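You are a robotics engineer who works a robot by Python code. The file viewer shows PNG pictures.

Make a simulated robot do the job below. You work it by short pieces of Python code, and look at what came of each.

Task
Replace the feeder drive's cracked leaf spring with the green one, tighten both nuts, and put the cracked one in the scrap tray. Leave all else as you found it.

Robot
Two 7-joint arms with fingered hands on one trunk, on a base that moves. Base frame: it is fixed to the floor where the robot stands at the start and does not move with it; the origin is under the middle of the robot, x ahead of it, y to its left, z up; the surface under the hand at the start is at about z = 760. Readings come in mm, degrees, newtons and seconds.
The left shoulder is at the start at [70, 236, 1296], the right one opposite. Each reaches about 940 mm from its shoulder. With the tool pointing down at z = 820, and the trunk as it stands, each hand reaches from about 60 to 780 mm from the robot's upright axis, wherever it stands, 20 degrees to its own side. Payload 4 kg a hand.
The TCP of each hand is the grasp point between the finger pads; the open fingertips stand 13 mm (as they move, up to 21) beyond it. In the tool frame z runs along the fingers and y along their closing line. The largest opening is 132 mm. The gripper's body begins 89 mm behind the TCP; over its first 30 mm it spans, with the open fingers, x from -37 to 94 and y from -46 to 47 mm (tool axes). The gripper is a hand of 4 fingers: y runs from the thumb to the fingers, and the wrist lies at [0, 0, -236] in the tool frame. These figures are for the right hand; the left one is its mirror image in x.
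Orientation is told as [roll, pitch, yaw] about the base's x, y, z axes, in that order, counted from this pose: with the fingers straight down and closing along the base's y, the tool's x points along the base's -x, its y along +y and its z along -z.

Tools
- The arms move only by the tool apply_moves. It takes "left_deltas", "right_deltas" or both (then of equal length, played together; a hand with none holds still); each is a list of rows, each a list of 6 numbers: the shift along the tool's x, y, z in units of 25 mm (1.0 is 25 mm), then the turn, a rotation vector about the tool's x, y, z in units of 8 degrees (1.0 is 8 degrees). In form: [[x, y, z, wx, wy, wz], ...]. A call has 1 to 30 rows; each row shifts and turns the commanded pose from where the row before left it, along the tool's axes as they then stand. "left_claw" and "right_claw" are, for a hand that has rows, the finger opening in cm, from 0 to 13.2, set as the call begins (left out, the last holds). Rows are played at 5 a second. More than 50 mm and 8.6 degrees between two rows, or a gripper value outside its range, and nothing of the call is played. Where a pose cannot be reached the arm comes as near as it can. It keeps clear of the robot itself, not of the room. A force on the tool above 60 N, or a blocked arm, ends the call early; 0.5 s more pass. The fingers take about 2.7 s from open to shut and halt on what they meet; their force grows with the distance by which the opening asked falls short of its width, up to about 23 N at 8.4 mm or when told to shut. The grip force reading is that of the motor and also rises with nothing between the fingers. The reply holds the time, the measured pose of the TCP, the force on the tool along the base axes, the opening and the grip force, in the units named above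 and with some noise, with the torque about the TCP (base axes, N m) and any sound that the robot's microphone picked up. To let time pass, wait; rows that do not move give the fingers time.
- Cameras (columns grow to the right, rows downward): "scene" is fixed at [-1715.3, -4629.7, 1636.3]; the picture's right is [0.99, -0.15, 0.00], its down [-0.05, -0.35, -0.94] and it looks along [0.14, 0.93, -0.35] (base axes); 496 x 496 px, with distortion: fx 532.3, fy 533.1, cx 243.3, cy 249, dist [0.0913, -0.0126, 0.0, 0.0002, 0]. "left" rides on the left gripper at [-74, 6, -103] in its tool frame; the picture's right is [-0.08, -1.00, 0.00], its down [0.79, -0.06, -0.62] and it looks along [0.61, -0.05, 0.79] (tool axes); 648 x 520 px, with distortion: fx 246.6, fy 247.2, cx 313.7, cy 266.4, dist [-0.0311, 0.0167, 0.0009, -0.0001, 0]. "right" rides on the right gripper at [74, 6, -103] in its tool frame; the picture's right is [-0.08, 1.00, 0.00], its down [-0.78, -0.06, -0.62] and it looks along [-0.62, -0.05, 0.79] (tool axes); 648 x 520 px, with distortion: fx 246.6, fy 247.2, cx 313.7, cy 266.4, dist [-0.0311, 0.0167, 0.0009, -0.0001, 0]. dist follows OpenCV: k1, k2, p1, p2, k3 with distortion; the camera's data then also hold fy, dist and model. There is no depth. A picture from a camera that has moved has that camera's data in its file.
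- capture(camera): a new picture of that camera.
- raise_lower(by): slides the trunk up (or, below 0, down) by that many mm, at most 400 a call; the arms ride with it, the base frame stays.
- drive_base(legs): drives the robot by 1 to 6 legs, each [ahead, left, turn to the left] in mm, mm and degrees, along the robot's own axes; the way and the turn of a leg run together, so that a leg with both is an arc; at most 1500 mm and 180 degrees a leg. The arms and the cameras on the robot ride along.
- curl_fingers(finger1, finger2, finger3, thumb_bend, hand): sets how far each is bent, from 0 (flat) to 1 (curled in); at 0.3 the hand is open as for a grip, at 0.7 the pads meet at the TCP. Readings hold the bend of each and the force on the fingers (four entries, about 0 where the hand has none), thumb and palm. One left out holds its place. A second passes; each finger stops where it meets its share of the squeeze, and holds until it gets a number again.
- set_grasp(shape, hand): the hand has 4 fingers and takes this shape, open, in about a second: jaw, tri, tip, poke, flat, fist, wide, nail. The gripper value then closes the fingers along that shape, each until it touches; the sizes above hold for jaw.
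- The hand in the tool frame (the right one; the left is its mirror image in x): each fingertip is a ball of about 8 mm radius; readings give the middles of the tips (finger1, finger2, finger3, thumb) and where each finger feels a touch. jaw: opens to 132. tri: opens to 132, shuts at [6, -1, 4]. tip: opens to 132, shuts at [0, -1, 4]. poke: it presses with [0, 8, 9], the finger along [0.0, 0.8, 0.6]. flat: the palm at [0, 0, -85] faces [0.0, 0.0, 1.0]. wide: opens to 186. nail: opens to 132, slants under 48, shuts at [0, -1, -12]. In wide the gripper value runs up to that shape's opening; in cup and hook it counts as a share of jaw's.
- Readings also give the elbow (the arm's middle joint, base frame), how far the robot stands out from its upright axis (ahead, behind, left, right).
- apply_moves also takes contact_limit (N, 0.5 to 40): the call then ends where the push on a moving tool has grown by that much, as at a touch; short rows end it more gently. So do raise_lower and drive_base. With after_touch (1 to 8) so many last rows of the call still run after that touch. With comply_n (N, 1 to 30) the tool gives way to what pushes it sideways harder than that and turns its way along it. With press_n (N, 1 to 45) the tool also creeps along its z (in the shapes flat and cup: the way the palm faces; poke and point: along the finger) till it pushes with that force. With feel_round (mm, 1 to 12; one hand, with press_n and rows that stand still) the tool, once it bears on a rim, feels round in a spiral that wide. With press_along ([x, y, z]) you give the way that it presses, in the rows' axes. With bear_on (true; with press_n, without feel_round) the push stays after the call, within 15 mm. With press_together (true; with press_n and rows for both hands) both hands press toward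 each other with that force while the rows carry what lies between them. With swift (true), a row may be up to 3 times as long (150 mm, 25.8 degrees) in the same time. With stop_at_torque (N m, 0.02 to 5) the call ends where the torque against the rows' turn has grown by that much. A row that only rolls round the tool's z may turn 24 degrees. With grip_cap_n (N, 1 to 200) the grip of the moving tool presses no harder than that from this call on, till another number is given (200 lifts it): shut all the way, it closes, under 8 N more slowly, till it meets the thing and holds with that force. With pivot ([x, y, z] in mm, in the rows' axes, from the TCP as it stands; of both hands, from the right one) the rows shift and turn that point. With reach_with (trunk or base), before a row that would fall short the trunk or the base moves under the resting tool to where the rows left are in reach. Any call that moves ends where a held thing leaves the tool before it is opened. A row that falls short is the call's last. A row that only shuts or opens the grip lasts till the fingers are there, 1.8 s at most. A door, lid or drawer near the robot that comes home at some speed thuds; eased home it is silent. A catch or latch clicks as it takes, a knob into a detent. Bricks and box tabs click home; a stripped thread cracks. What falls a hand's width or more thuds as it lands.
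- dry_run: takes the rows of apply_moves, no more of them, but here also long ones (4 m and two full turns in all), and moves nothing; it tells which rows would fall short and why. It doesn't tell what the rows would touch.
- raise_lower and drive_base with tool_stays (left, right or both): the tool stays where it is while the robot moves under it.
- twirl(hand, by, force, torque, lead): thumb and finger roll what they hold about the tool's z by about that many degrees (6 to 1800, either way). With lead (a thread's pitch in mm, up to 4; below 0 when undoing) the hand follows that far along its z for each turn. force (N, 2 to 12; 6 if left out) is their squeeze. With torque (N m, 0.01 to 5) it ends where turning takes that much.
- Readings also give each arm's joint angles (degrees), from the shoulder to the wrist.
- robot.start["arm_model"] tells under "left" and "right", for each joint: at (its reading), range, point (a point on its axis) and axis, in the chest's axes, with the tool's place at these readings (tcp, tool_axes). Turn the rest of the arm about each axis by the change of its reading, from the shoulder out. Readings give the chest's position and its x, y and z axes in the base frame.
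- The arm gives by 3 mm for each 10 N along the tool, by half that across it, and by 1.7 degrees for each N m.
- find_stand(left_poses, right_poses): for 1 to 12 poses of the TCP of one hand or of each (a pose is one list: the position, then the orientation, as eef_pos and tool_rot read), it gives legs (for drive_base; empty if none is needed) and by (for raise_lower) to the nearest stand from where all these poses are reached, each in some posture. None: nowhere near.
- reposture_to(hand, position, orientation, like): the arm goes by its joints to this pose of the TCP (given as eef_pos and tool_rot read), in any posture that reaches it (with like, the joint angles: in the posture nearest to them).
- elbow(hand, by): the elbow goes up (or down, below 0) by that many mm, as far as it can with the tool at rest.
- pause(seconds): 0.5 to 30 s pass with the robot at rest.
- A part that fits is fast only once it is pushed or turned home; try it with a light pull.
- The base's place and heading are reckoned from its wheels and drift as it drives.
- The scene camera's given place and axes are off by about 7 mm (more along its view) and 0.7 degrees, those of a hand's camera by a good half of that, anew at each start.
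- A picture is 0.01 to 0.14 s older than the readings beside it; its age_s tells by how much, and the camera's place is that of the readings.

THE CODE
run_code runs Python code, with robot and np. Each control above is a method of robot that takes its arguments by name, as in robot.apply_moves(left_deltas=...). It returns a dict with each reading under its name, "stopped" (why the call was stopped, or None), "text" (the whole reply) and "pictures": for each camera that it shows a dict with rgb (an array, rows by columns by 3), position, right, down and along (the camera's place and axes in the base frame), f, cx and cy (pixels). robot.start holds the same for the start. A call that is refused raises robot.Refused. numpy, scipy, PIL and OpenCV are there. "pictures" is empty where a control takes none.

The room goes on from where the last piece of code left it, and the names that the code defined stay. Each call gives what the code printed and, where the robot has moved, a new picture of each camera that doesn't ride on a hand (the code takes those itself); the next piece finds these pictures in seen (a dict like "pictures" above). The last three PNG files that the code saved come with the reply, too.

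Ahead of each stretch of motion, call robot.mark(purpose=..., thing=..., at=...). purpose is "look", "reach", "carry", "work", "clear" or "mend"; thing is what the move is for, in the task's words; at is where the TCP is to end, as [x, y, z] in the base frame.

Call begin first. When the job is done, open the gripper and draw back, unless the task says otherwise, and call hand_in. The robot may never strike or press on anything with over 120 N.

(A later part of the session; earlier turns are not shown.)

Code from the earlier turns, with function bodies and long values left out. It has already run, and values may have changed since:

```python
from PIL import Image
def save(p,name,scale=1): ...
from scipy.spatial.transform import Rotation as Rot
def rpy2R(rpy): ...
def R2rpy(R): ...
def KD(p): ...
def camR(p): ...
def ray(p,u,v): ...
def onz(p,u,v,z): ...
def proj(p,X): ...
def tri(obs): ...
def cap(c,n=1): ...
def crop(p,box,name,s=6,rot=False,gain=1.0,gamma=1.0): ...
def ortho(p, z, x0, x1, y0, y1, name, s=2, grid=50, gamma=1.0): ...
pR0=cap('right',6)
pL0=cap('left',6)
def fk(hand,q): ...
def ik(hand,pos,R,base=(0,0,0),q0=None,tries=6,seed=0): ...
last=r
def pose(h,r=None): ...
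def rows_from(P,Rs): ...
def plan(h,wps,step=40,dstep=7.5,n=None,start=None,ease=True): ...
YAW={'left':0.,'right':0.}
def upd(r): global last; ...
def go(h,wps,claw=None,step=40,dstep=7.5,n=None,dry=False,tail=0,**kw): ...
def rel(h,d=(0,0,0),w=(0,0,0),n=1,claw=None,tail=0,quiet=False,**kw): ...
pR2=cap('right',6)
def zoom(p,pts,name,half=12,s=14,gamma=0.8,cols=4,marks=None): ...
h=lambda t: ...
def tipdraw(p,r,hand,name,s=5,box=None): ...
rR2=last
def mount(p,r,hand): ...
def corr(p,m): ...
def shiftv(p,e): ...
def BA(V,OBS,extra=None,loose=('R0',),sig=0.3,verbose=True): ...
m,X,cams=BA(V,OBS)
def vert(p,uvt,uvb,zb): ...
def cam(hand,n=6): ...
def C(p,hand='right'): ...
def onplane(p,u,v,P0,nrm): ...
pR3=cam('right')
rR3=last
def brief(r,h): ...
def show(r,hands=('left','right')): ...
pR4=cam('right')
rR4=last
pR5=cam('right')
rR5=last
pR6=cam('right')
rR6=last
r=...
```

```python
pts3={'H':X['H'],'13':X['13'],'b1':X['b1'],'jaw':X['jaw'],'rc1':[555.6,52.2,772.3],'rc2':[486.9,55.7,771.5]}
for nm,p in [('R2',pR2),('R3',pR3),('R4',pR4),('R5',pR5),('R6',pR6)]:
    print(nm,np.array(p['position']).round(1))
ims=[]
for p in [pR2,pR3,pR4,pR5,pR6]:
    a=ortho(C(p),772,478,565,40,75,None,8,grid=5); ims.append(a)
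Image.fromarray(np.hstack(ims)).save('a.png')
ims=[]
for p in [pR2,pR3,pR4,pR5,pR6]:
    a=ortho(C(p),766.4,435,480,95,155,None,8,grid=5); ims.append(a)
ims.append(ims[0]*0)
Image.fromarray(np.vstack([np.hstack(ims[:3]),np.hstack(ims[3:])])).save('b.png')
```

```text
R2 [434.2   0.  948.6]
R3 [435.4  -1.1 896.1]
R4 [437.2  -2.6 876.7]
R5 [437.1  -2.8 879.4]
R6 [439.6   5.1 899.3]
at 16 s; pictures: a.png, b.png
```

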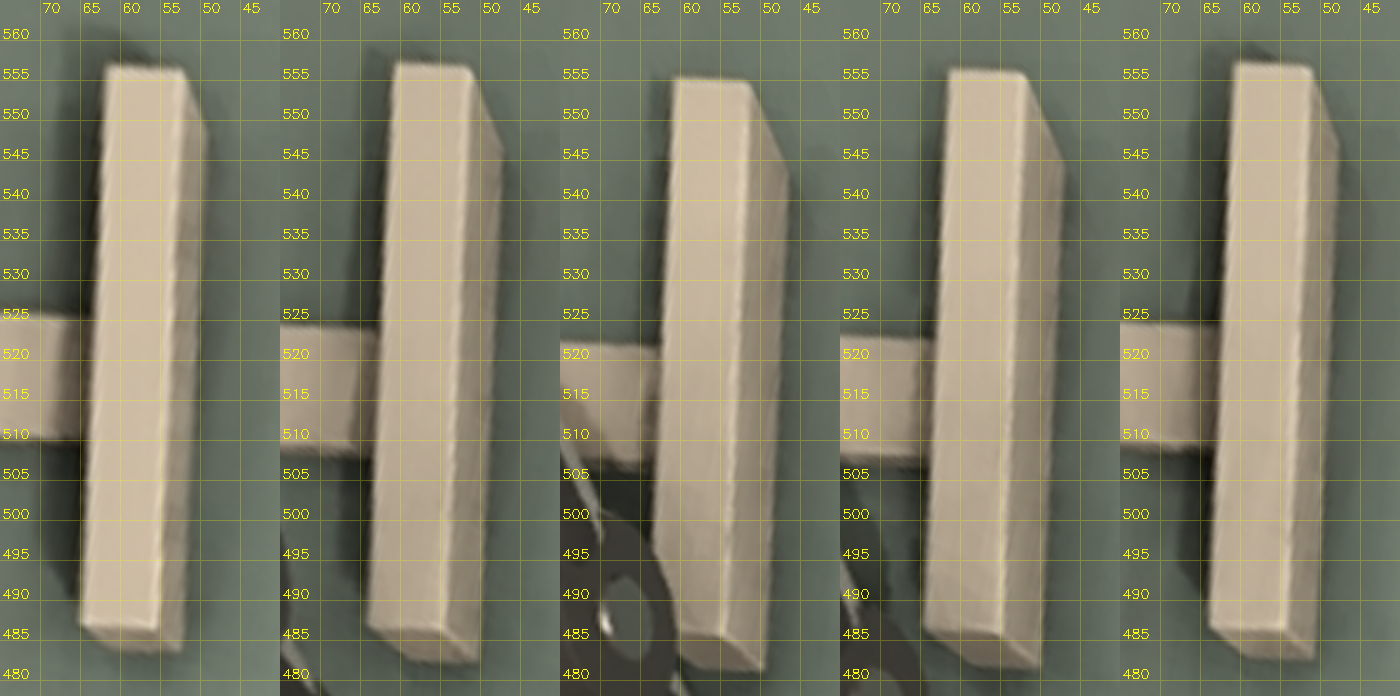

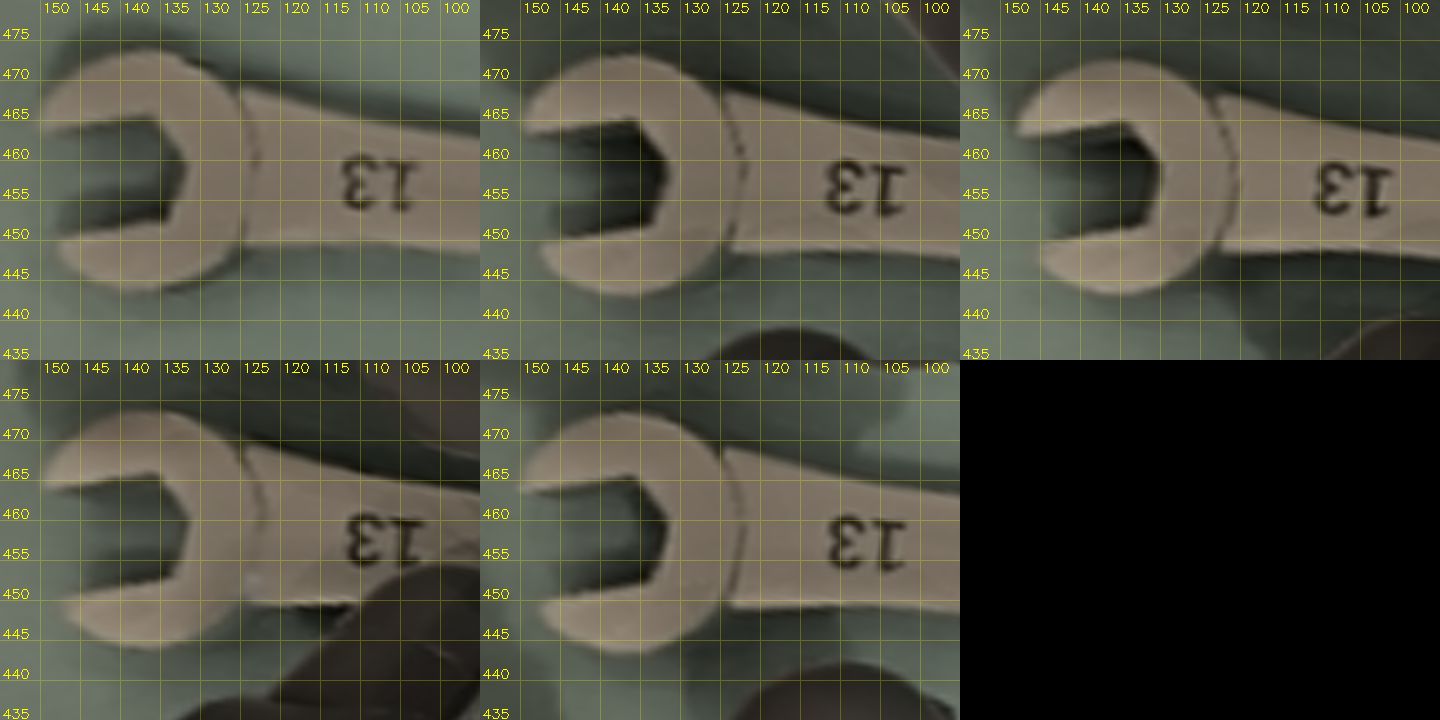

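```python
MNT={'right':(np.array([73.7,5.0,-103.4]),Rot.from_matrix([mount(p,r,'right')[1] for p,r in [(pR0,robot.start),(pR2,rR2),(pR3,rR3),(pR4,rR4),(pR5,rR5),(pR6,rR6)]]).mean().as_matrix())}
Mx=np.diag([-1.,1,1])
MNT['left']=(Mx@MNT['right'][0],Mx@MNT['right'][1]@Mx)
print(MNT['left'],mount(pL0,robot.start,'left'))
def pose_cam(p,hand):
    t,M=MNT[hand]; R=Rot.from_matrix(camR(p).T@M).as_matrix(); return np.array(p['position'])-R@t,R
def meas(hand):
    p=robot.capture(camera=hand)['pictures'][hand]
    P1,R1=pose_cam(p,hand); P2,R2=pose(hand)
    return (P1+P2)/2,Rot.from_matrix([R1,R2]).mean().as_matrix()
CMD={}
def sync(hand,rot=True):
    P,R=meas(hand)
    CMD[hand]=(P,R if rot or hand not in CMD else CMD[hand][1])
def cmd_rpy(hand):
    e=R2rpy(CMD[hand][1]); e[2]+=360*np.round((YAW[hand]-e[2])/360); return e
def adv(hand,rows):
    P,R=CMD[hand]; P=P.copy()
    for w in rows:
        P=P+R@(25*np.array(w[:3])); R=R@Rot.from_rotvec(8*np.array(w[3:]),degrees=True).as_matrix()
        CMD[hand]=(P,R); YAW[hand]=cmd_rpy(hand)[2]
def play(rowsd,claws={},quiet=False,**kw):
    global last
    a={hh+'_deltas':rw for hh,rw in rowsd.items()}
    for hh,c in claws.items():
        if c is not None: a[hh+'_claw']=c
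    r=robot.apply_moves(**a,**kw); last=r
    for hh,rw in rowsd.items():
        if r['stopped'] or 'press_n' in kw or 'comply_n' in kw or 'pivot' in kw:
            turned=any(np.abs(w[3:]).max()>1e-6 for w in np.array(rw)) or 'comply_n' in kw
            sync(hh,rot=turned); YAW[hh]=cmd_rpy(hh)[2]
        else: adv(hh,rw)
    if not quiet:
        show(r,list(rowsd))
        for hh in rowsd: print('  cmd',hh,CMD[hh][0].round(1),cmd_rpy(hh).round(1))
    return r
def prow(h,wps,step=40,dstep=7.5,n=None):
    return plan(h,wps,step,dstep,n,start=(CMD[h][0],cmd_rpy(h)))[0]
def go(h,wps,claw=None,step=40,dstep=7.5,n=None,dry=False,tail=0,**kw):
    rows=prow(h,wps,step,dstep,n)+[[0]*6]*tail
    if dry:
        print(len(rows),robot.dry_run(**{h+'_deltas':rows})['text']); return
    return play({h:rows},{h:claw},**kw)
def rel(h,d=(0,0,0),w=(0,0,0),n=1,claw=None,tail=0,about=None,**kw):
    p,R=CMD[h]; c=p if about is None else np.array(about,float)
    Q=[Rot.from_rotvec(np.array(w,float)*i/n,degrees=True).as_matrix() for i in range(n+1)]
    P=[c+Q[i]@(p-c)+np.array(d,float)*i/n for i in range(n+1)]
    return play({h:rows_from(P,[q@R for q in Q])+[[0]*6]*tail},{h:claw},**kw)
sync('right'); sync('left'); print(CMD['right'][0],cmd_rpy('right'),CMD['left'][0],cmd_rpy('left'))
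robot.mark(purpose='reach',thing='wrench',at=[449,40,760])
r=go('right',[([450.5,48,785],[0,0,83.6]),([449.3,40,767],[0,0,83.6])],step=14)
r=play({'right':[[0]*6]*4},press_n=3); brief(r,'right')
pR7=cam('right'); rR7=last; save(pR7,'a.png',2)
crop(pR7,(220,170,420,350),'b.png',6,gamma=0.7)
```

```text
(array([ -73.7,    5. , -103.4]), array([[-7.73980284e-02, -9.96999939e-01,  8.17173091e-04],
       [ 7.85079246e-01, -6.14516003e-02, -6.16339418e-01],
       [ 6.14540579e-01, -4.70619101e-02,  7.87480193e-01]])) (array([ -72.59046465,    5.34500551, -104.10948736]), array([[-7.96399737e-02, -9.96863096e-01,  5.39854261e-04],
       [ 7.84293038e-01, -6.30460656e-02, -6.17090904e-01],
       [ 6.15213542e-01, -4.87006998e-02,  7.86786197e-01]]))
[453.56101673  77.65546456 794.40677434] [-0.20459903  0.35819468 83.32015578] [ 443.93850743  615.05907646 1094.3587862 ] [-0.08098177  0.03999932  0.21239158]
t 17.2 stopped: None
  right [448.7, 40.4, 767.4] [-0.2, -0.1, 83.8] F [-0.7, -0.5, 0.2] M [-0.03, -0.01, -0.02] gap 25.0 grip 0.0
  cmd right [449.3  40.  767. ] [ 0.   0.  83.6]
t 18.4 stopped: None
  right [449.6, 41.5, 764.0] [-0.2, -0.1, 83.8] F [-0.9, 0.3, 0.0] M [0.04, 0.0, 0.02] gap 25.0 grip 0.0
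  > left_mean force: [0.29, 0.04, 0.26]
  > right_mean force: [0.14, -0.05, 0.16]
  cmd right [449.4  41.1 763.9] [ 0.   0.  83.6]
    bend [0.01, 0.68, 0.01, 0.51]
    finger forces [0.0, 0.0, 0.0, 0.0, 0.1, 0.0]
    fingertips [[23.0, 102.5, -11.6], [0.1, 19.6, -10.4], [-22.7, 102.8, -12.1], [-0.4, -22.7, -12.8]]
    joint angles [79.5, 30.1, -126.2, 119.7, -56.4, -27.8, 0.6]
at 18 s; pictures: scene, a.png, b.png
```

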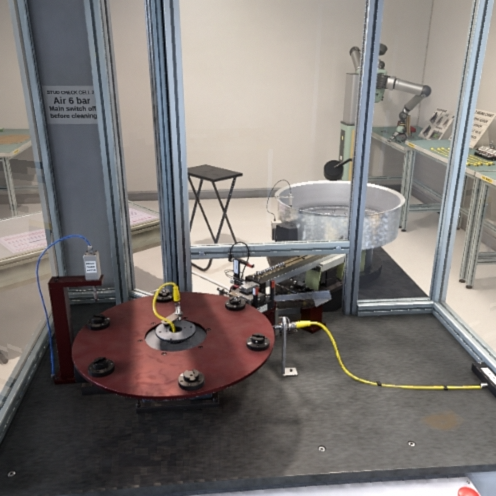

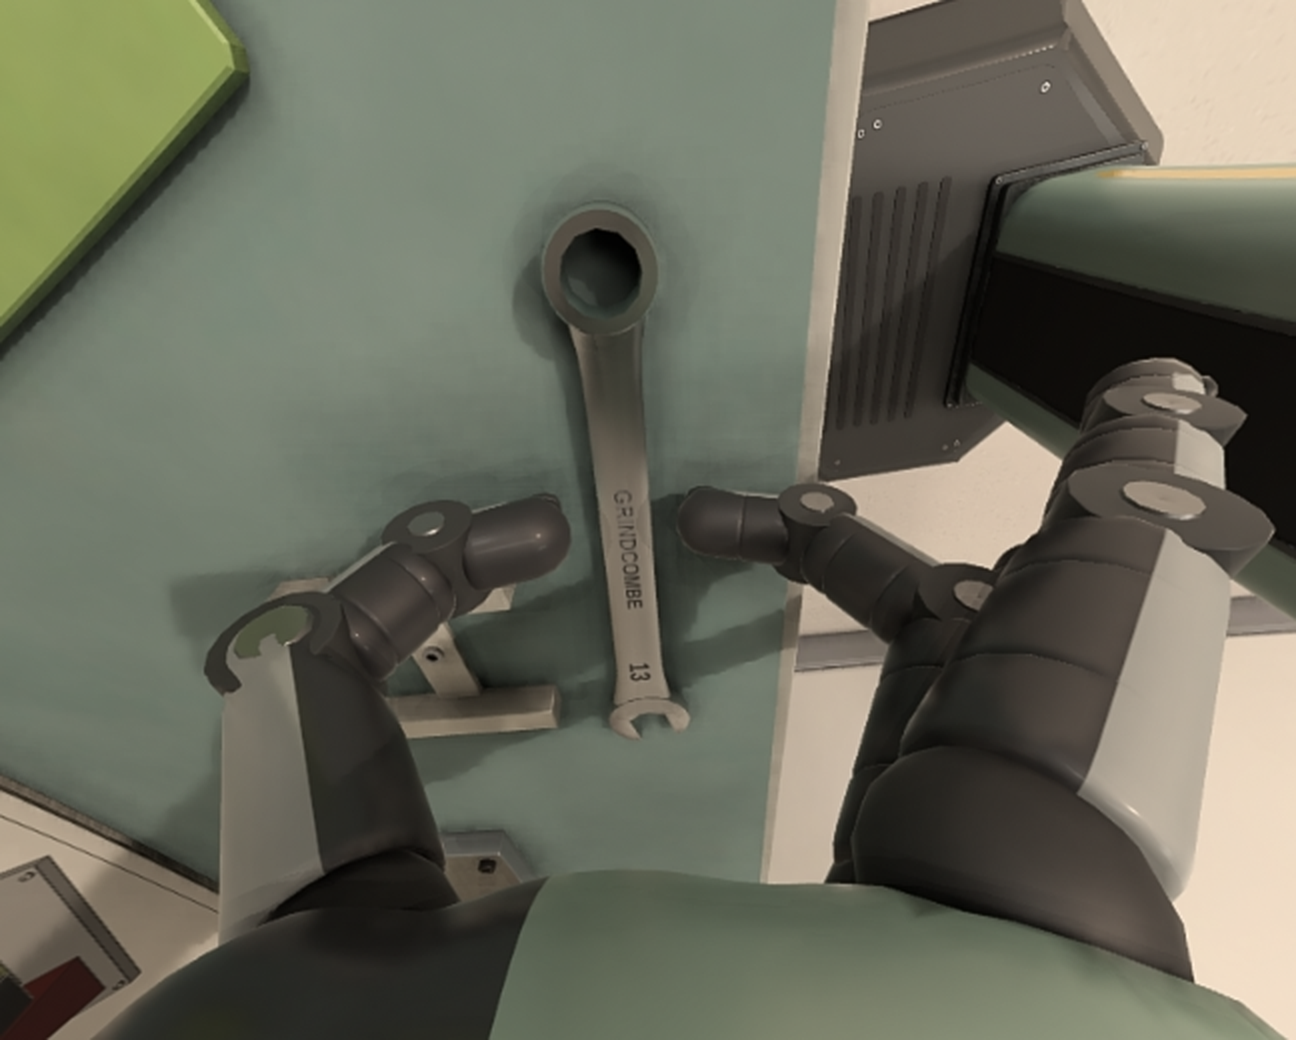

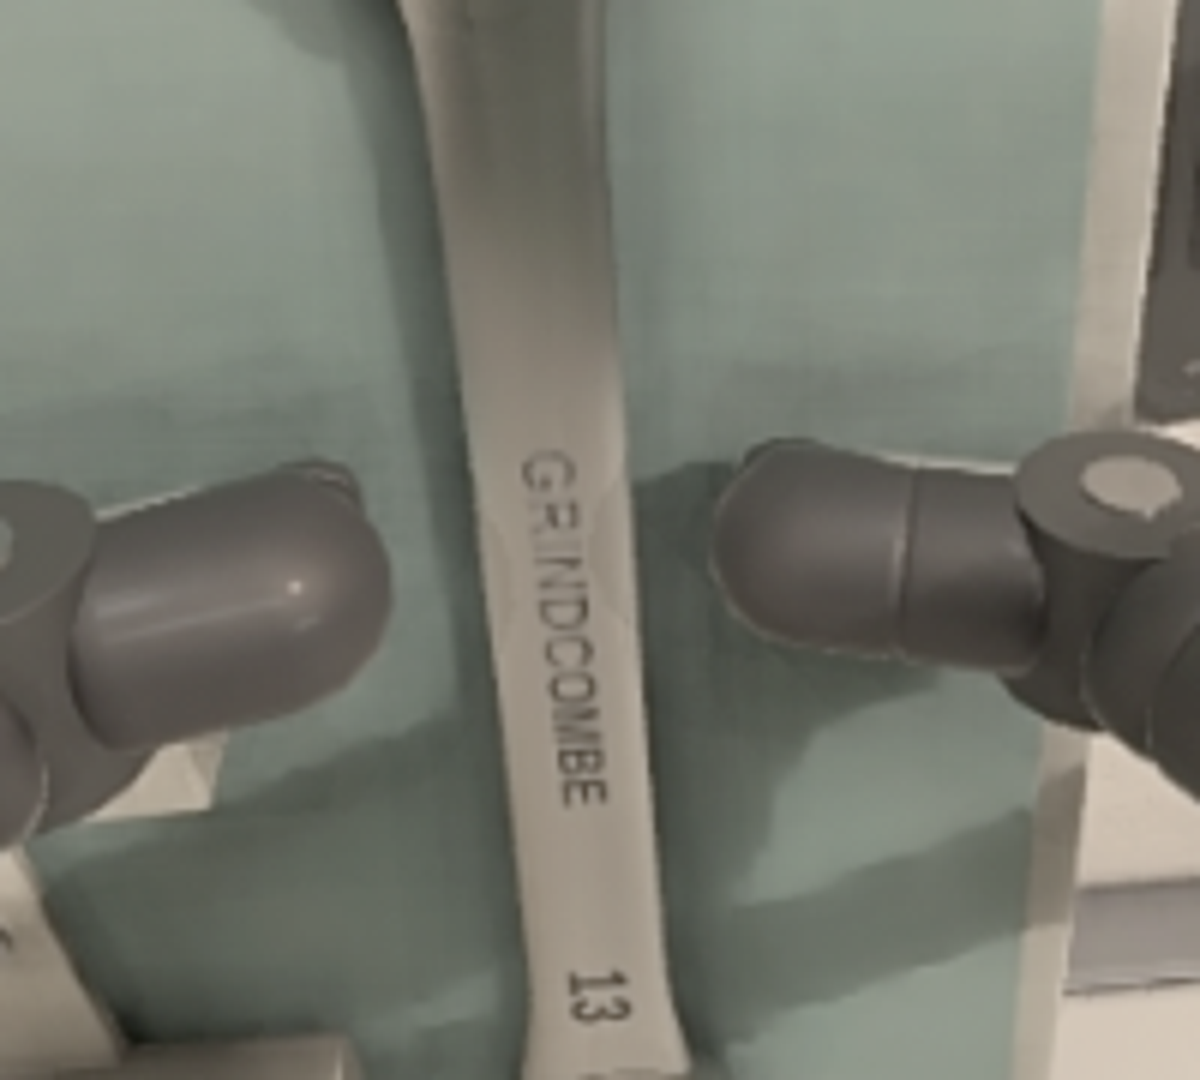

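```python
r=play({'right':[[0]*6]*12},press_n=3); brief(r,'right')
if r['right_mean force'][2]>2:
    r=play({'right':[[0]*6]*6},{'right':0},press_n=3); brief(r,'right')
pR8=cam('right'); rR8=last; save(pR8,'a.png',2)
crop(pR8,(220,170,420,350),'b.png',6,gamma=0.7)
```

```text
t 21.1 stopped: None
  right [449.3, 40.6, 755.5] [0.2, 0.0, 83.9] F [1.7, -0.5, 4.8] M [0.0, -0.04, 0.01] gap 24.2 grip 0.0
  > left_mean force: [0.12, 0.15, -0.1]
  > right_mean force: [0.19, -0.01, 1.01]
  cmd right [448.7  40.9 756. ] [ 0.   0.  83.6]
    bend [0.01, 0.68, 0.01, 0.52]
    finger forces [0.0, 1.9, 0.0, 0.0, 3.6, 0.0]
    fingertips [[23.0, 102.5, -11.6], [0.1, 19.6, -10.4], [-22.7, 102.8, -12.1], [-0.1, -20.6, -12.2]]
    touch [None, [0.3, 16.6, -3.5], None, [0.2, -21.0, -2.9]]
    joint angles [78.7, 30.0, -126.3, 118.5, -55.7, -27.6, -0.6]
at 21 s; pictures: scene, a.png, b.png
```

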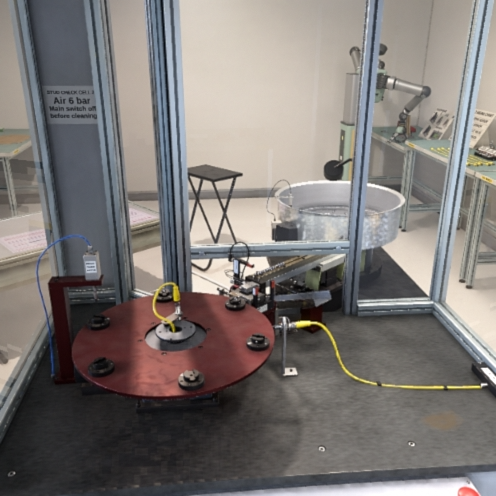

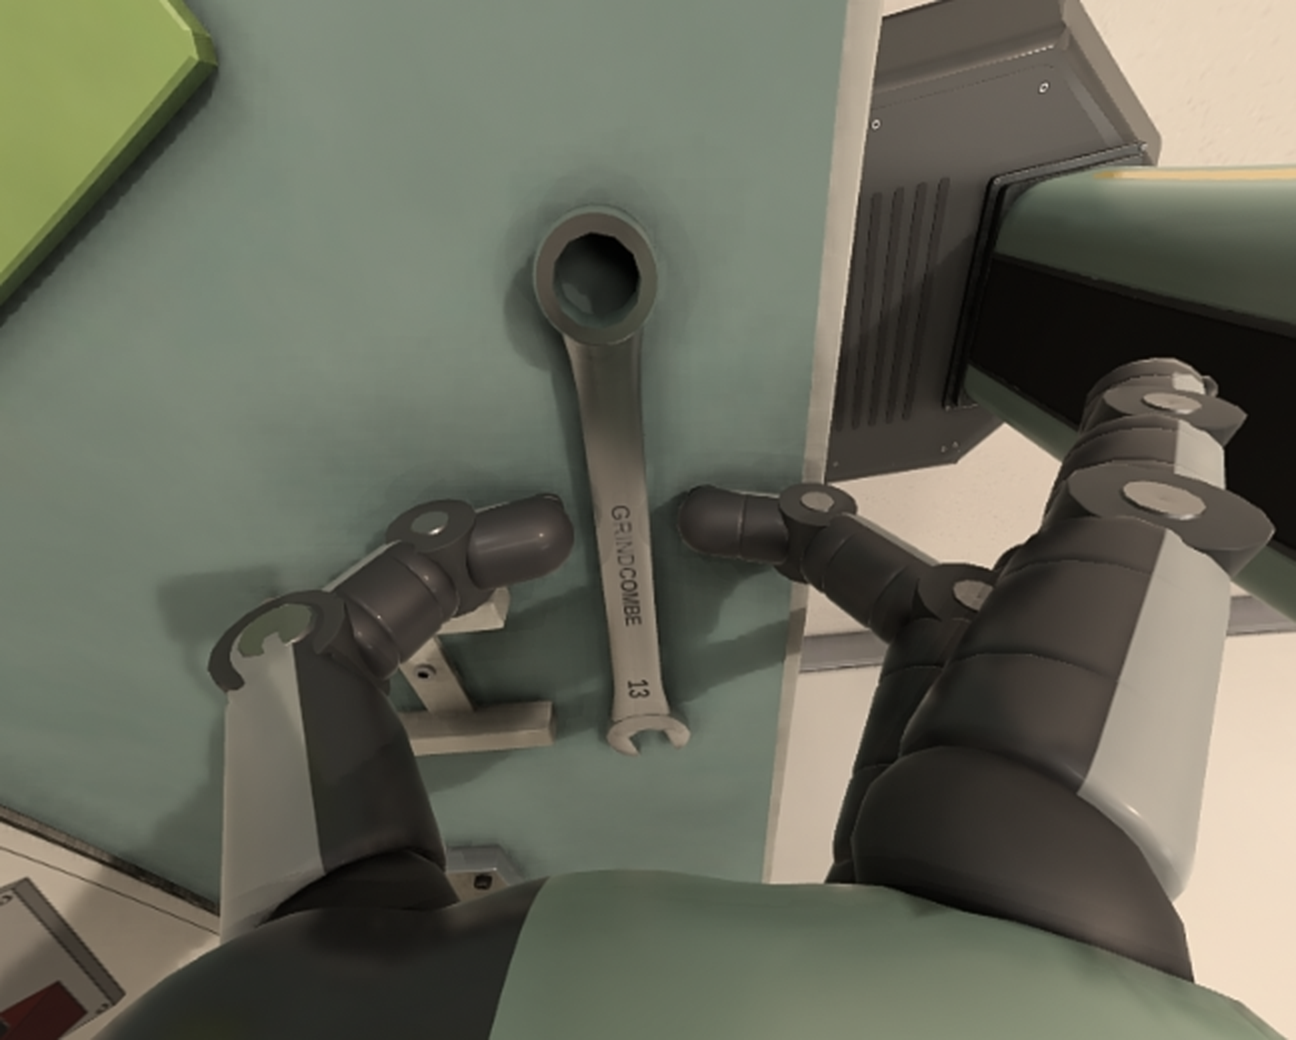

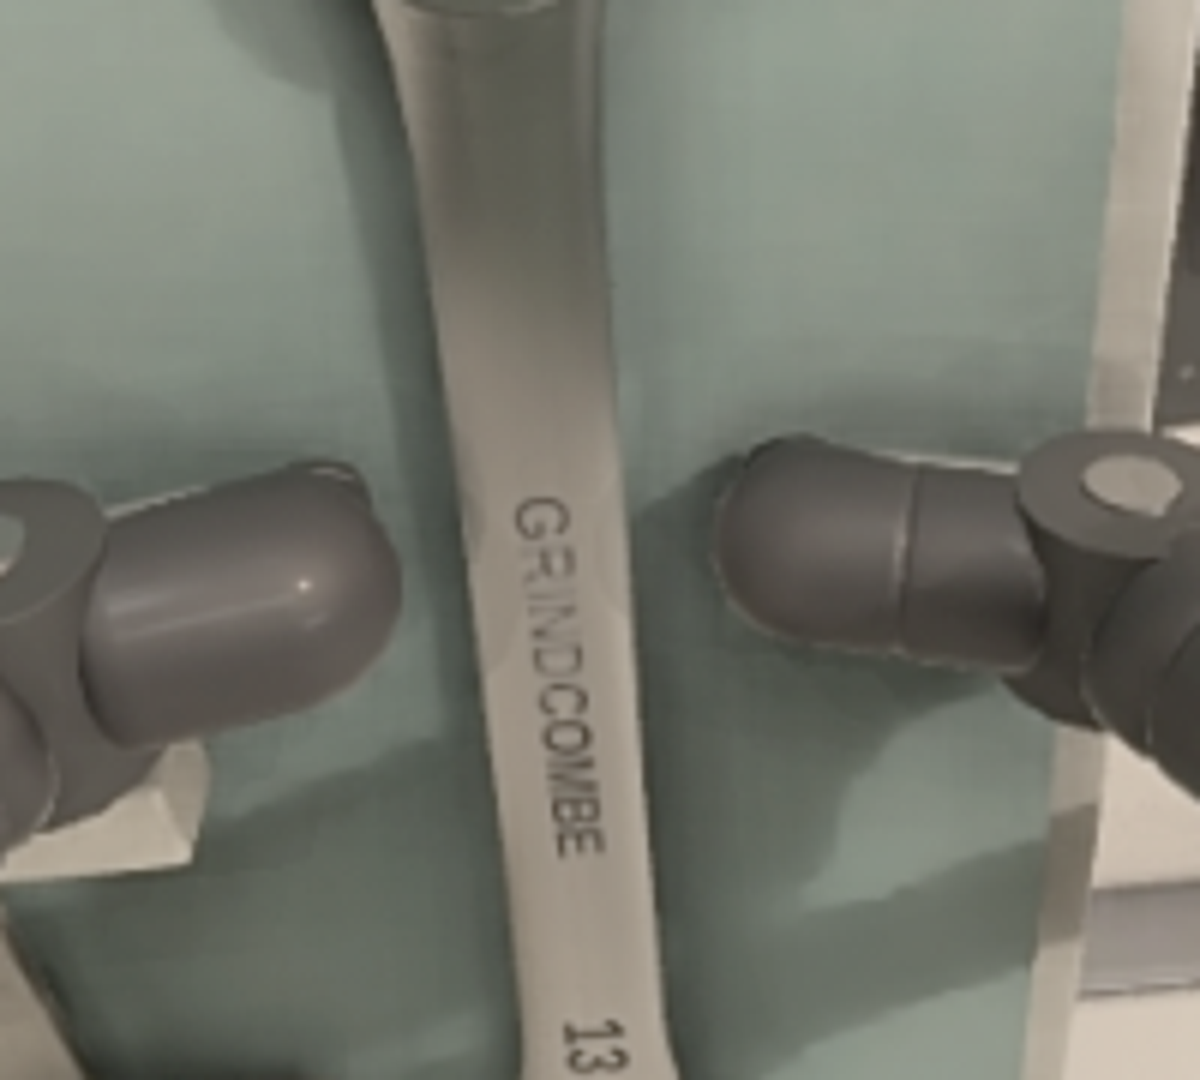

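```python
r=play({'right':[[0]*6]*6},{'right':0},press_n=3,grip_cap_n=8); brief(r,'right')
pR9=cam('right'); rR9=last; save(pR9,'a.png',2)
crop(pR9,(220,170,420,390),'b.png',6,gamma=0.7)
```

```text
t 22.8 stopped: None
  right [449.0, 40.6, 755.4] [0.4, 0.0, 83.9] F [0.9, 0.2, 1.7] M [0.02, -0.04, 0.02] gap 8.1 grip 5.0
  > left_mean force: [-0.15, 0.08, -0.14]
  > right_mean force: [0.34, -0.09, 2.71]
  cmd right [448.4  40.9 755.9] [ 0.   0.  83.6]
    bend [0.11, 0.74, 0.09, 0.56]
    finger forces [0.0, 3.4, 0.1, 0.0, 3.8, 0.0]
    fingertips [[22.2, 92.8, -4.2], [-0.2, 10.1, -10.4], [-22.9, 94.9, -6.3], [-0.1, -15.2, -12.5]]
    touch [None, [-0.5, 4.6, -7.8], None, [0.5, -8.1, -8.3]]
    joint angles [78.6, 30.0, -126.2, 118.5, -55.7, -27.5, -0.6]
at 23 s; pictures: scene, a.png, b.png
```

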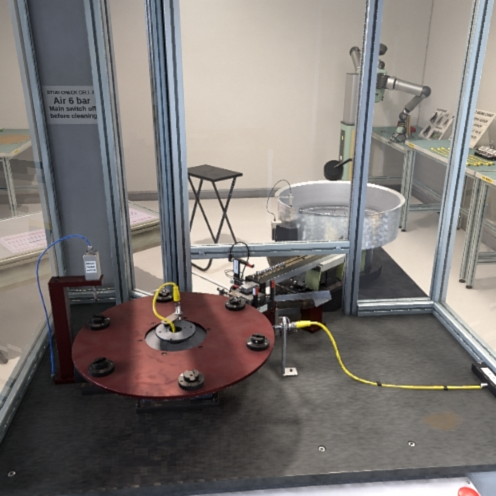

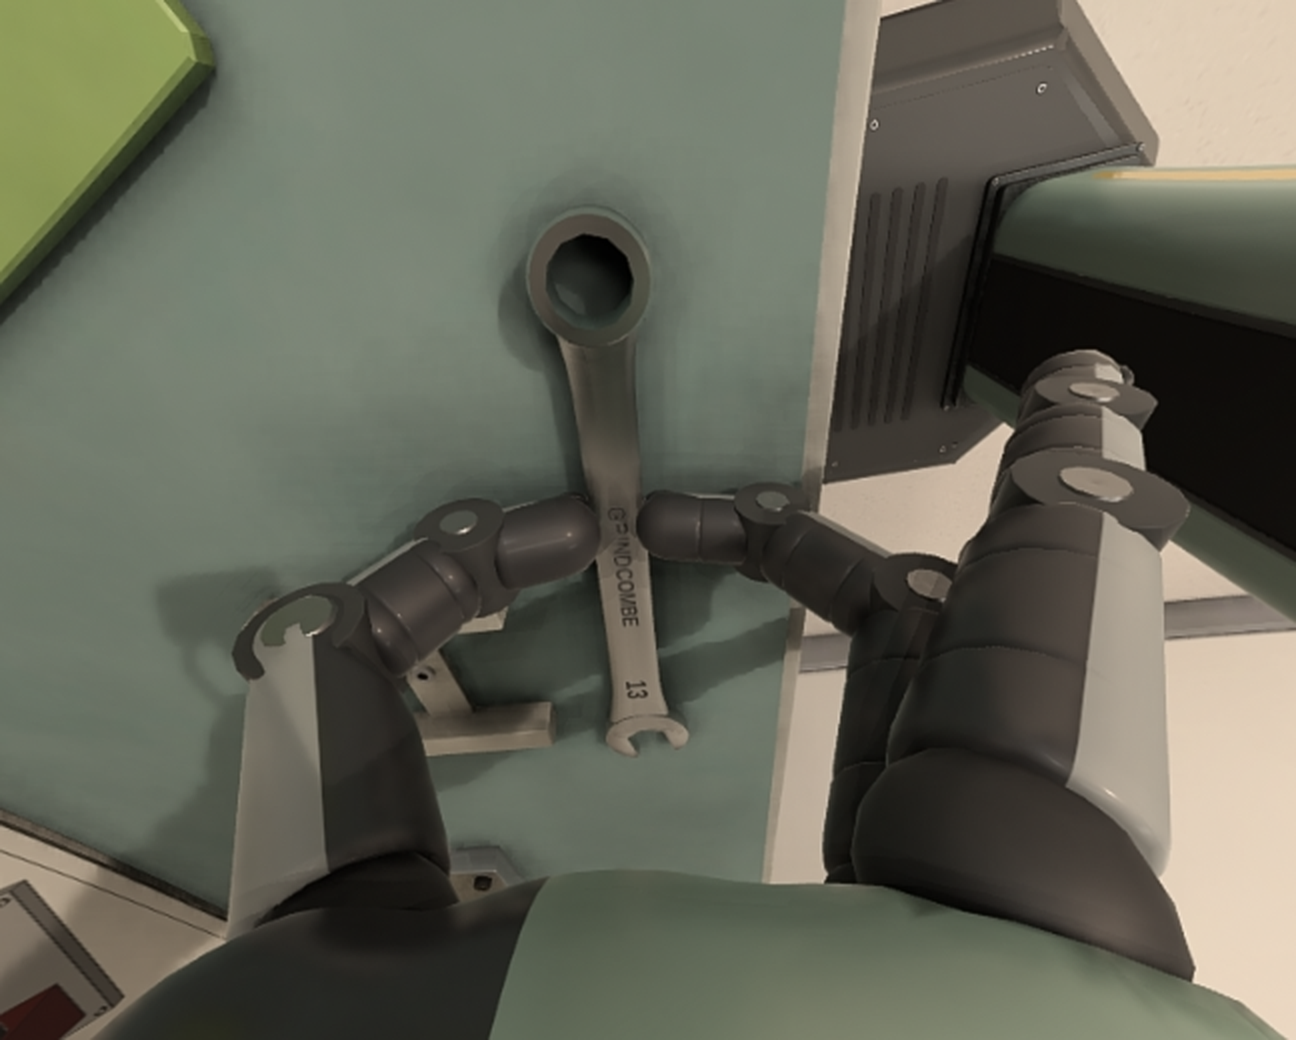

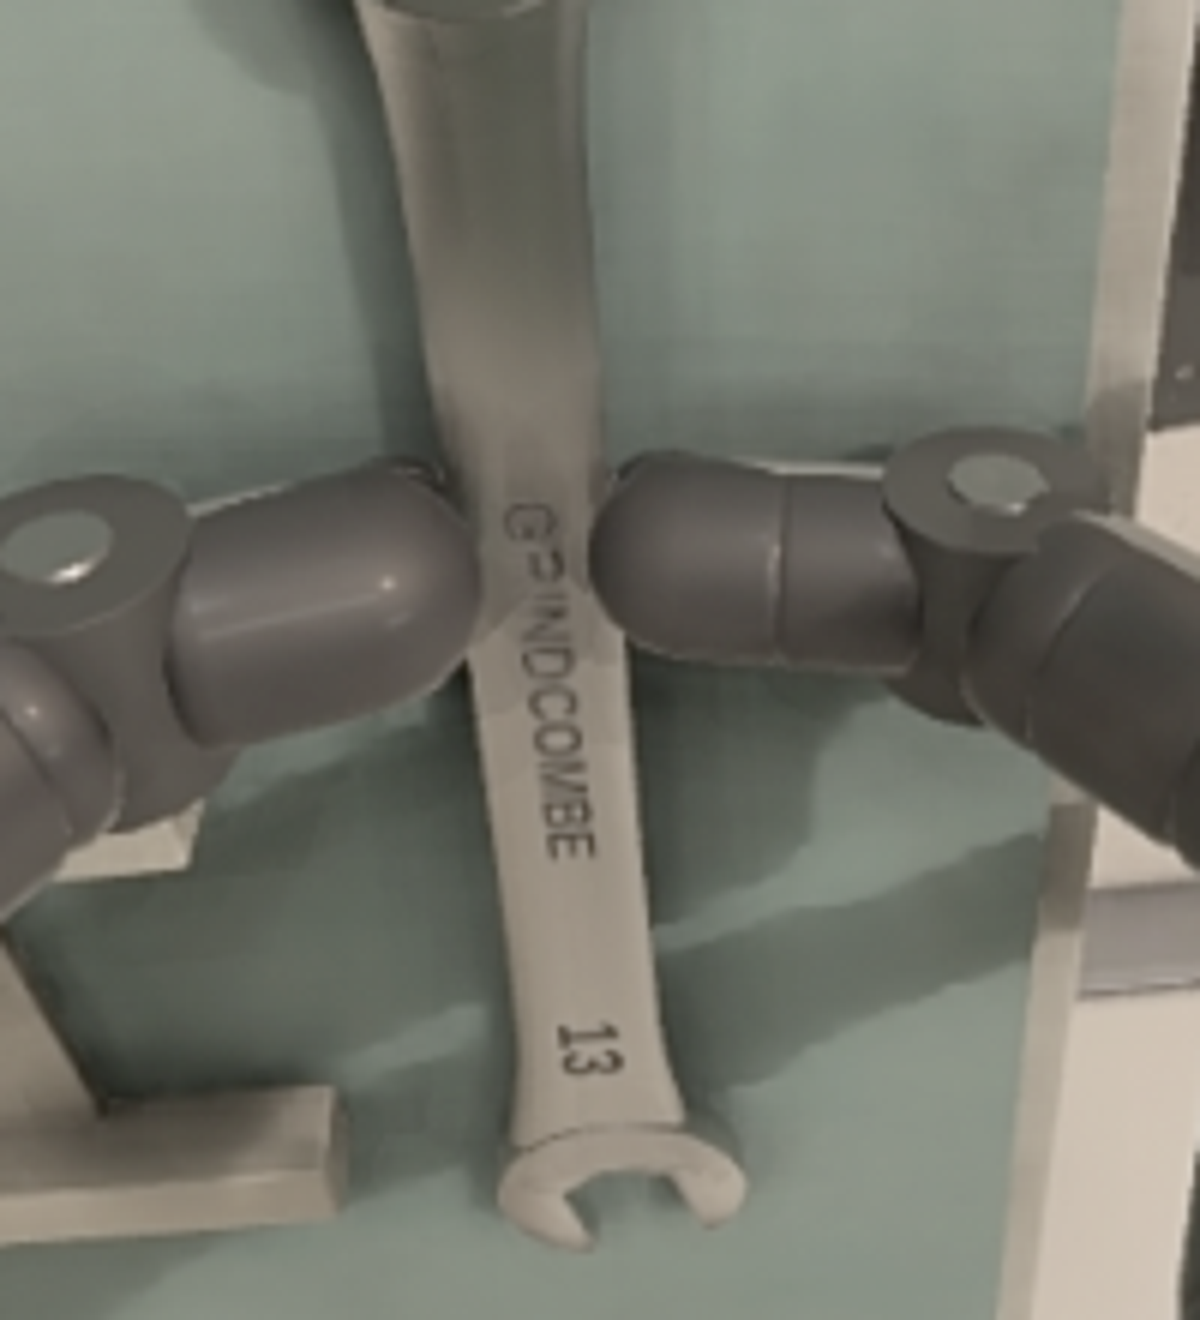

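```python
r=play({'right':[[0]*6]*4},{'right':0},press_n=3,grip_cap_n=200); brief(r,'right')
pR10=cam('right'); rR10=last
crop(pR10,(220,90,420,390),'b.png',4,gamma=0.7)
```

```text
t 23.8 stopped: None
  right [448.8, 40.6, 755.4] [0.4, 0.0, 83.9] F [0.5, 0.2, 2.1] M [-0.01, -0.01, -0.04] gap 8.2 grip 5.1
  > left_mean force: [0.07, -0.06, -0.17]
  > right_mean force: [0.61, -0.08, 3.04]
  cmd right [448.2  40.9 755.8] [ 0.   0.  83.6]
    bend [0.1, 0.74, 0.1, 0.56]
    finger forces [0.0, 3.7, 0.0, 0.0, 4.6, 0.0]
    fingertips [[22.9, 94.6, -6.2], [-1.0, 10.8, -12.0], [-23.2, 94.5, -6.3], [-0.1, -15.2, -12.5]]
    touch [None, [-0.4, 5.2, -8.0], None, [-0.1, -7.5, -8.5]]
    joint angles [78.6, 30.0, -126.2, 118.5, -55.7, -27.6, -0.6]
at 24 s; pictures: scene, b.png
```

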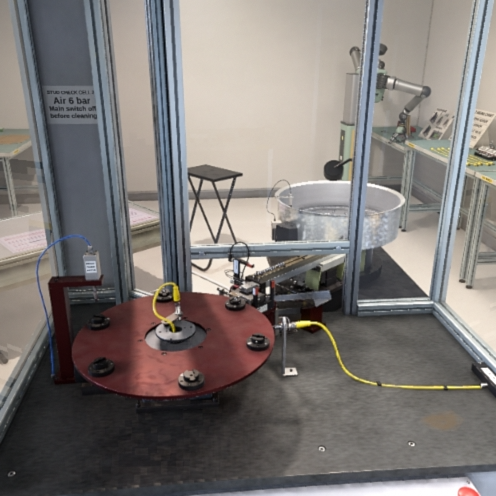

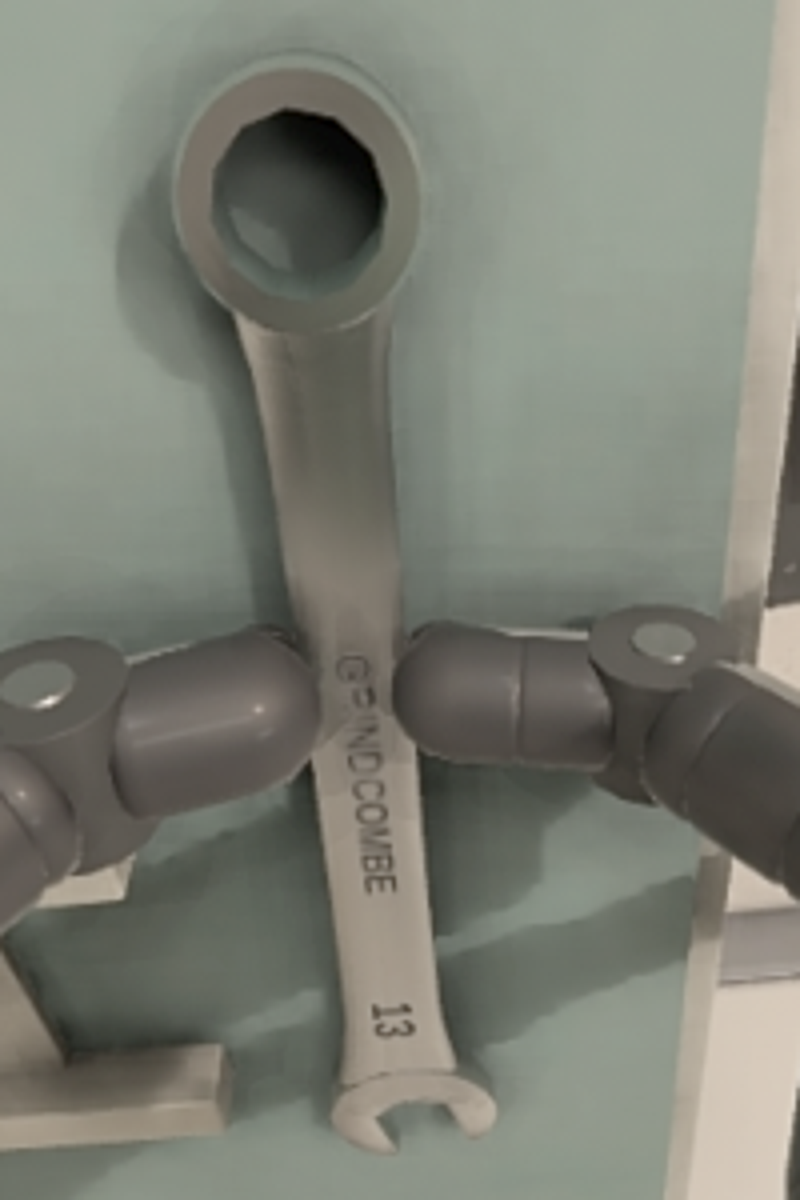

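```python
robot.mark(purpose='carry',thing='wrench',at=[449,41,765])
r=rel('right',(0,0,9),n=2,tail=2); brief(r,'right')
pR11=cam('right'); rR11=last
crop(pR11,(220,90,420,390),'b.png',4,gamma=0.7)
```

```text
t 25.1 stopped: None
  right [446.4, 40.7, 764.8] [0.4, 0.0, 83.9] F [0.6, -0.3, -1.6] M [0.0, 0.01, -0.01] gap 5.2 grip 11.9
  > left_mean force: [0.11, 0.2, -0.32]
  > right_mean force: [-0.2, -0.01, -0.55]
  cmd right [448.2  40.9 764.8] [ 0.   0.  83.6]
    bend [0.11, 0.74, 0.13, 0.89]
    finger forces [0.0, 9.2, 0.1, 0.1, 12.2, 0.1]
    fingertips [[22.9, 93.2, -3.7], [0.8, 8.8, -10.7], [-23.2, 90.9, -2.7], [0.1, -14.4, -10.9]]
    touch [None, [-0.2, 4.1, -5.5], None, [-0.4, -9.0, -3.9]]
    joint angles [79.4, 30.4, -125.9, 119.8, -56.7, -27.3, 0.4]
at 25 s; pictures: scene, b.png
```

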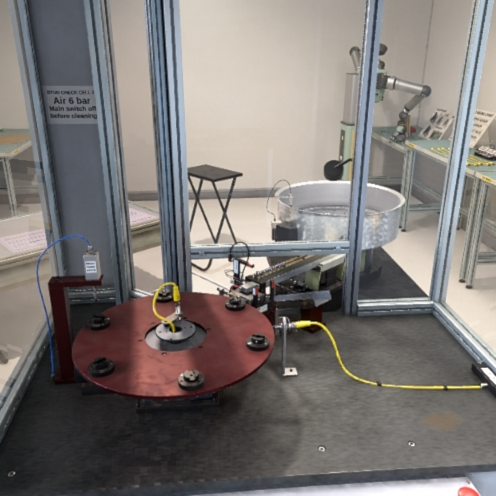

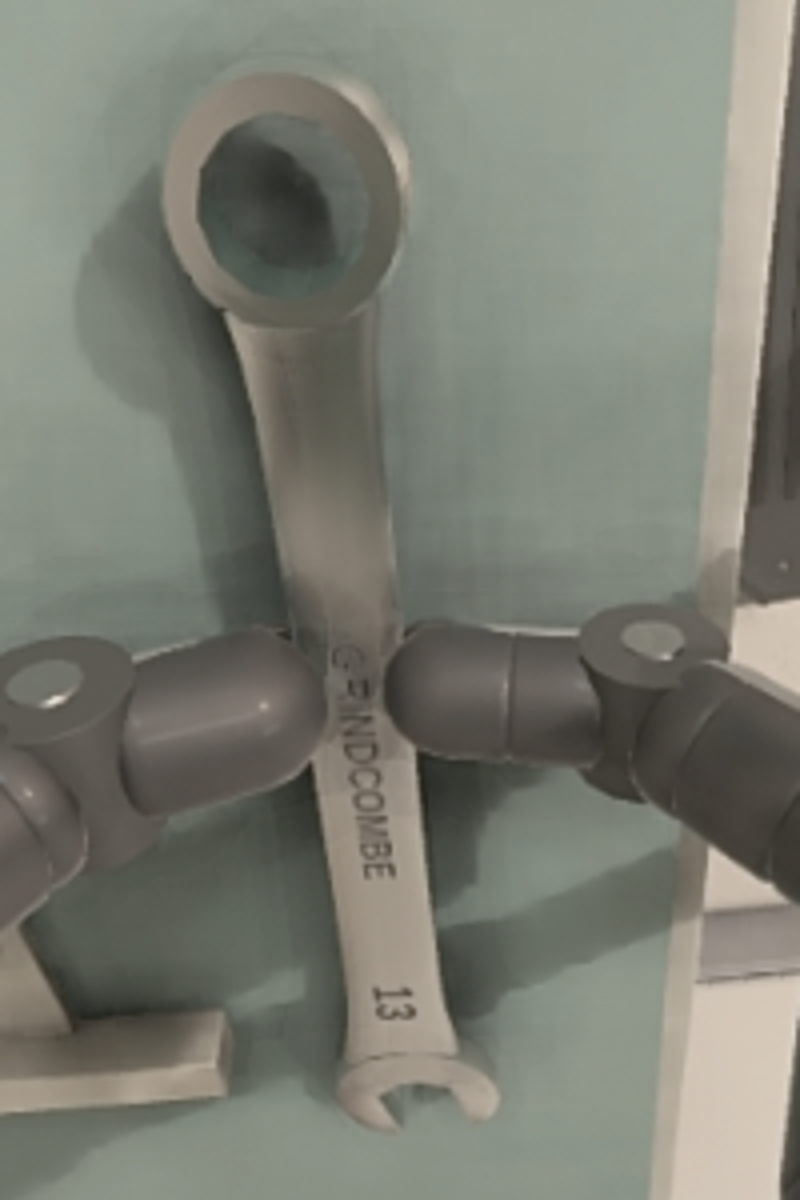

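```python
robot.mark(purpose='carry',thing='wrench',at=[523,81,768])
r=rel('right',(0,0,14),n=3,tail=2); brief(r,'right')
pR12=cam('right'); rR12=last
crop(pR12,(220,90,420,390),'b.png',4,gamma=0.7)
```

```text
t 26.3 stopped: None
  right [448.2, 39.7, 779.9] [0.4, 0.0, 83.9] F [-0.9, -0.7, -0.2] M [0.0, 0.02, -0.01] gap 4.5 grip 12.0
  > left_mean force: [0.01, -0.01, -0.08]
  > right_mean force: [-0.33, 0.34, -0.55]
  cmd right [448.2  40.9 778.8] [ 0.   0.  83.6]
    bend [0.18, 0.74, 0.16, 0.89]
    finger forces [0.0, 10.7, 0.0, 0.0, 13.8, 0.0]
    fingertips [[23.3, 87.6, -1.0], [0.8, 8.8, -10.7], [-22.5, 87.8, -1.3], [0.6, -14.1, -11.8]]
    touch [None, [-1.3, 4.2, -6.0], None, [-1.4, -9.0, -3.9]]
    joint angles [81.1, 30.9, -125.0, 122.0, -58.6, -26.3, 2.3]
at 26 s; pictures: scene, b.png
```

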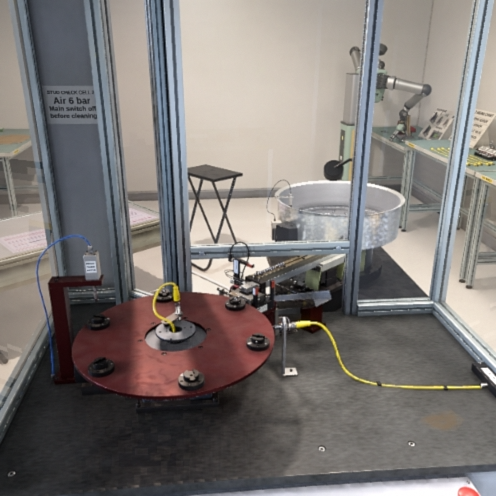

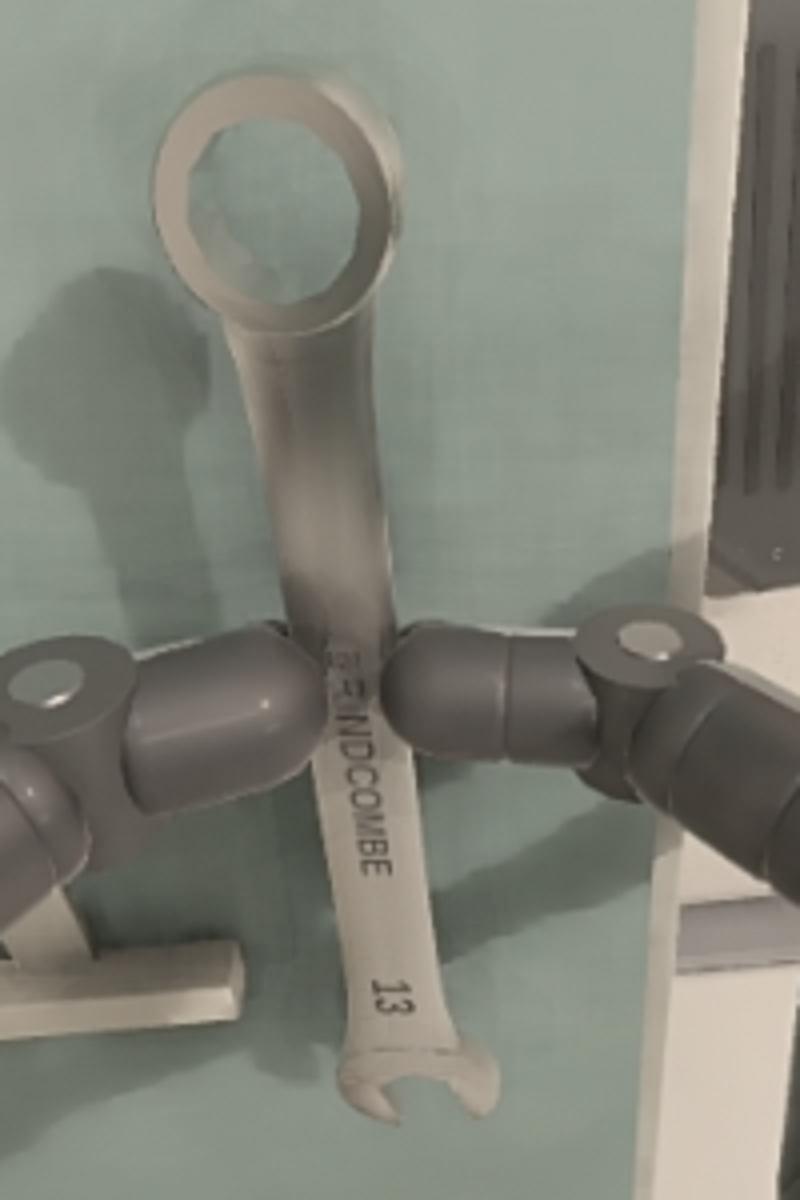

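```python
r=go('right',[([462,52,788],[0,0,84]),([510,77,786],[0,0,85.5]),([523,80,777],[0,0,86])],step=22); brief(r,'right')
r=rel('right',(0,0,-10),n=5,contact_limit=2); brief(r,'right')
pR13=cam('right'); rR13=last; save(pR13,'a.png',2)
```

```text
t 28.0 stopped: None
  right [522.3, 79.4, 776.7] [0.1, -0.3, 86.0] F [-0.2, -0.8, 0.4] M [-0.03, 0.01, -0.03] gap 4.6 grip 5.8
  cmd right [523.  80. 777.] [ 0.  0. 86.]
    bend [0.11, 0.74, 0.11, 0.89]
    finger forces [0.1, 5.1, 0.0, 0.0, 7.0, 0.0]
    fingertips [[23.1, 94.1, -4.9], [0.3, 8.9, -10.5], [-23.6, 94.2, -4.8], [0.6, -14.1, -11.8]]
    touch [None, [-1.0, 4.7, -5.3], None, [-2.8, -8.1, -3.1]]
    joint angles [83.0, 23.8, -122.2, 108.6, -57.8, -16.7, -4.2]
t 29.6 stopped: stopped in row 5 (right hand): the force on the tool changed by as much as was asked; the commanded pose now lies on the row's line, as far along as the tool got
  right [522.8, 80.4, 770.4] [0.1, -0.4, 86.1] F [-0.5, -0.2, -1.3] M [-0.02, -0.01, 0.0] gap 3.8 grip 15.1
  cmd right [523.7  79.9 770.5] [ 0.  0. 86.]
    bend [0.16, 0.74, 0.16, 0.89]
    finger forces [0.0, 13.1, 0.1, 0.0, 13.9, 0.0]
    fingertips [[22.9, 89.7, -1.7], [0.3, 8.9, -10.5], [-22.6, 88.3, -2.1], [0.6, -14.1, -11.8]]
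    touch [None, [-1.4, 4.4, -3.5], None, [-2.7, -8.3, -3.6]]
    joint angles [82.1, 23.5, -122.4, 107.5, -57.2, -17.1, -4.9]
at 30 s; pictures: scene, a.png
```

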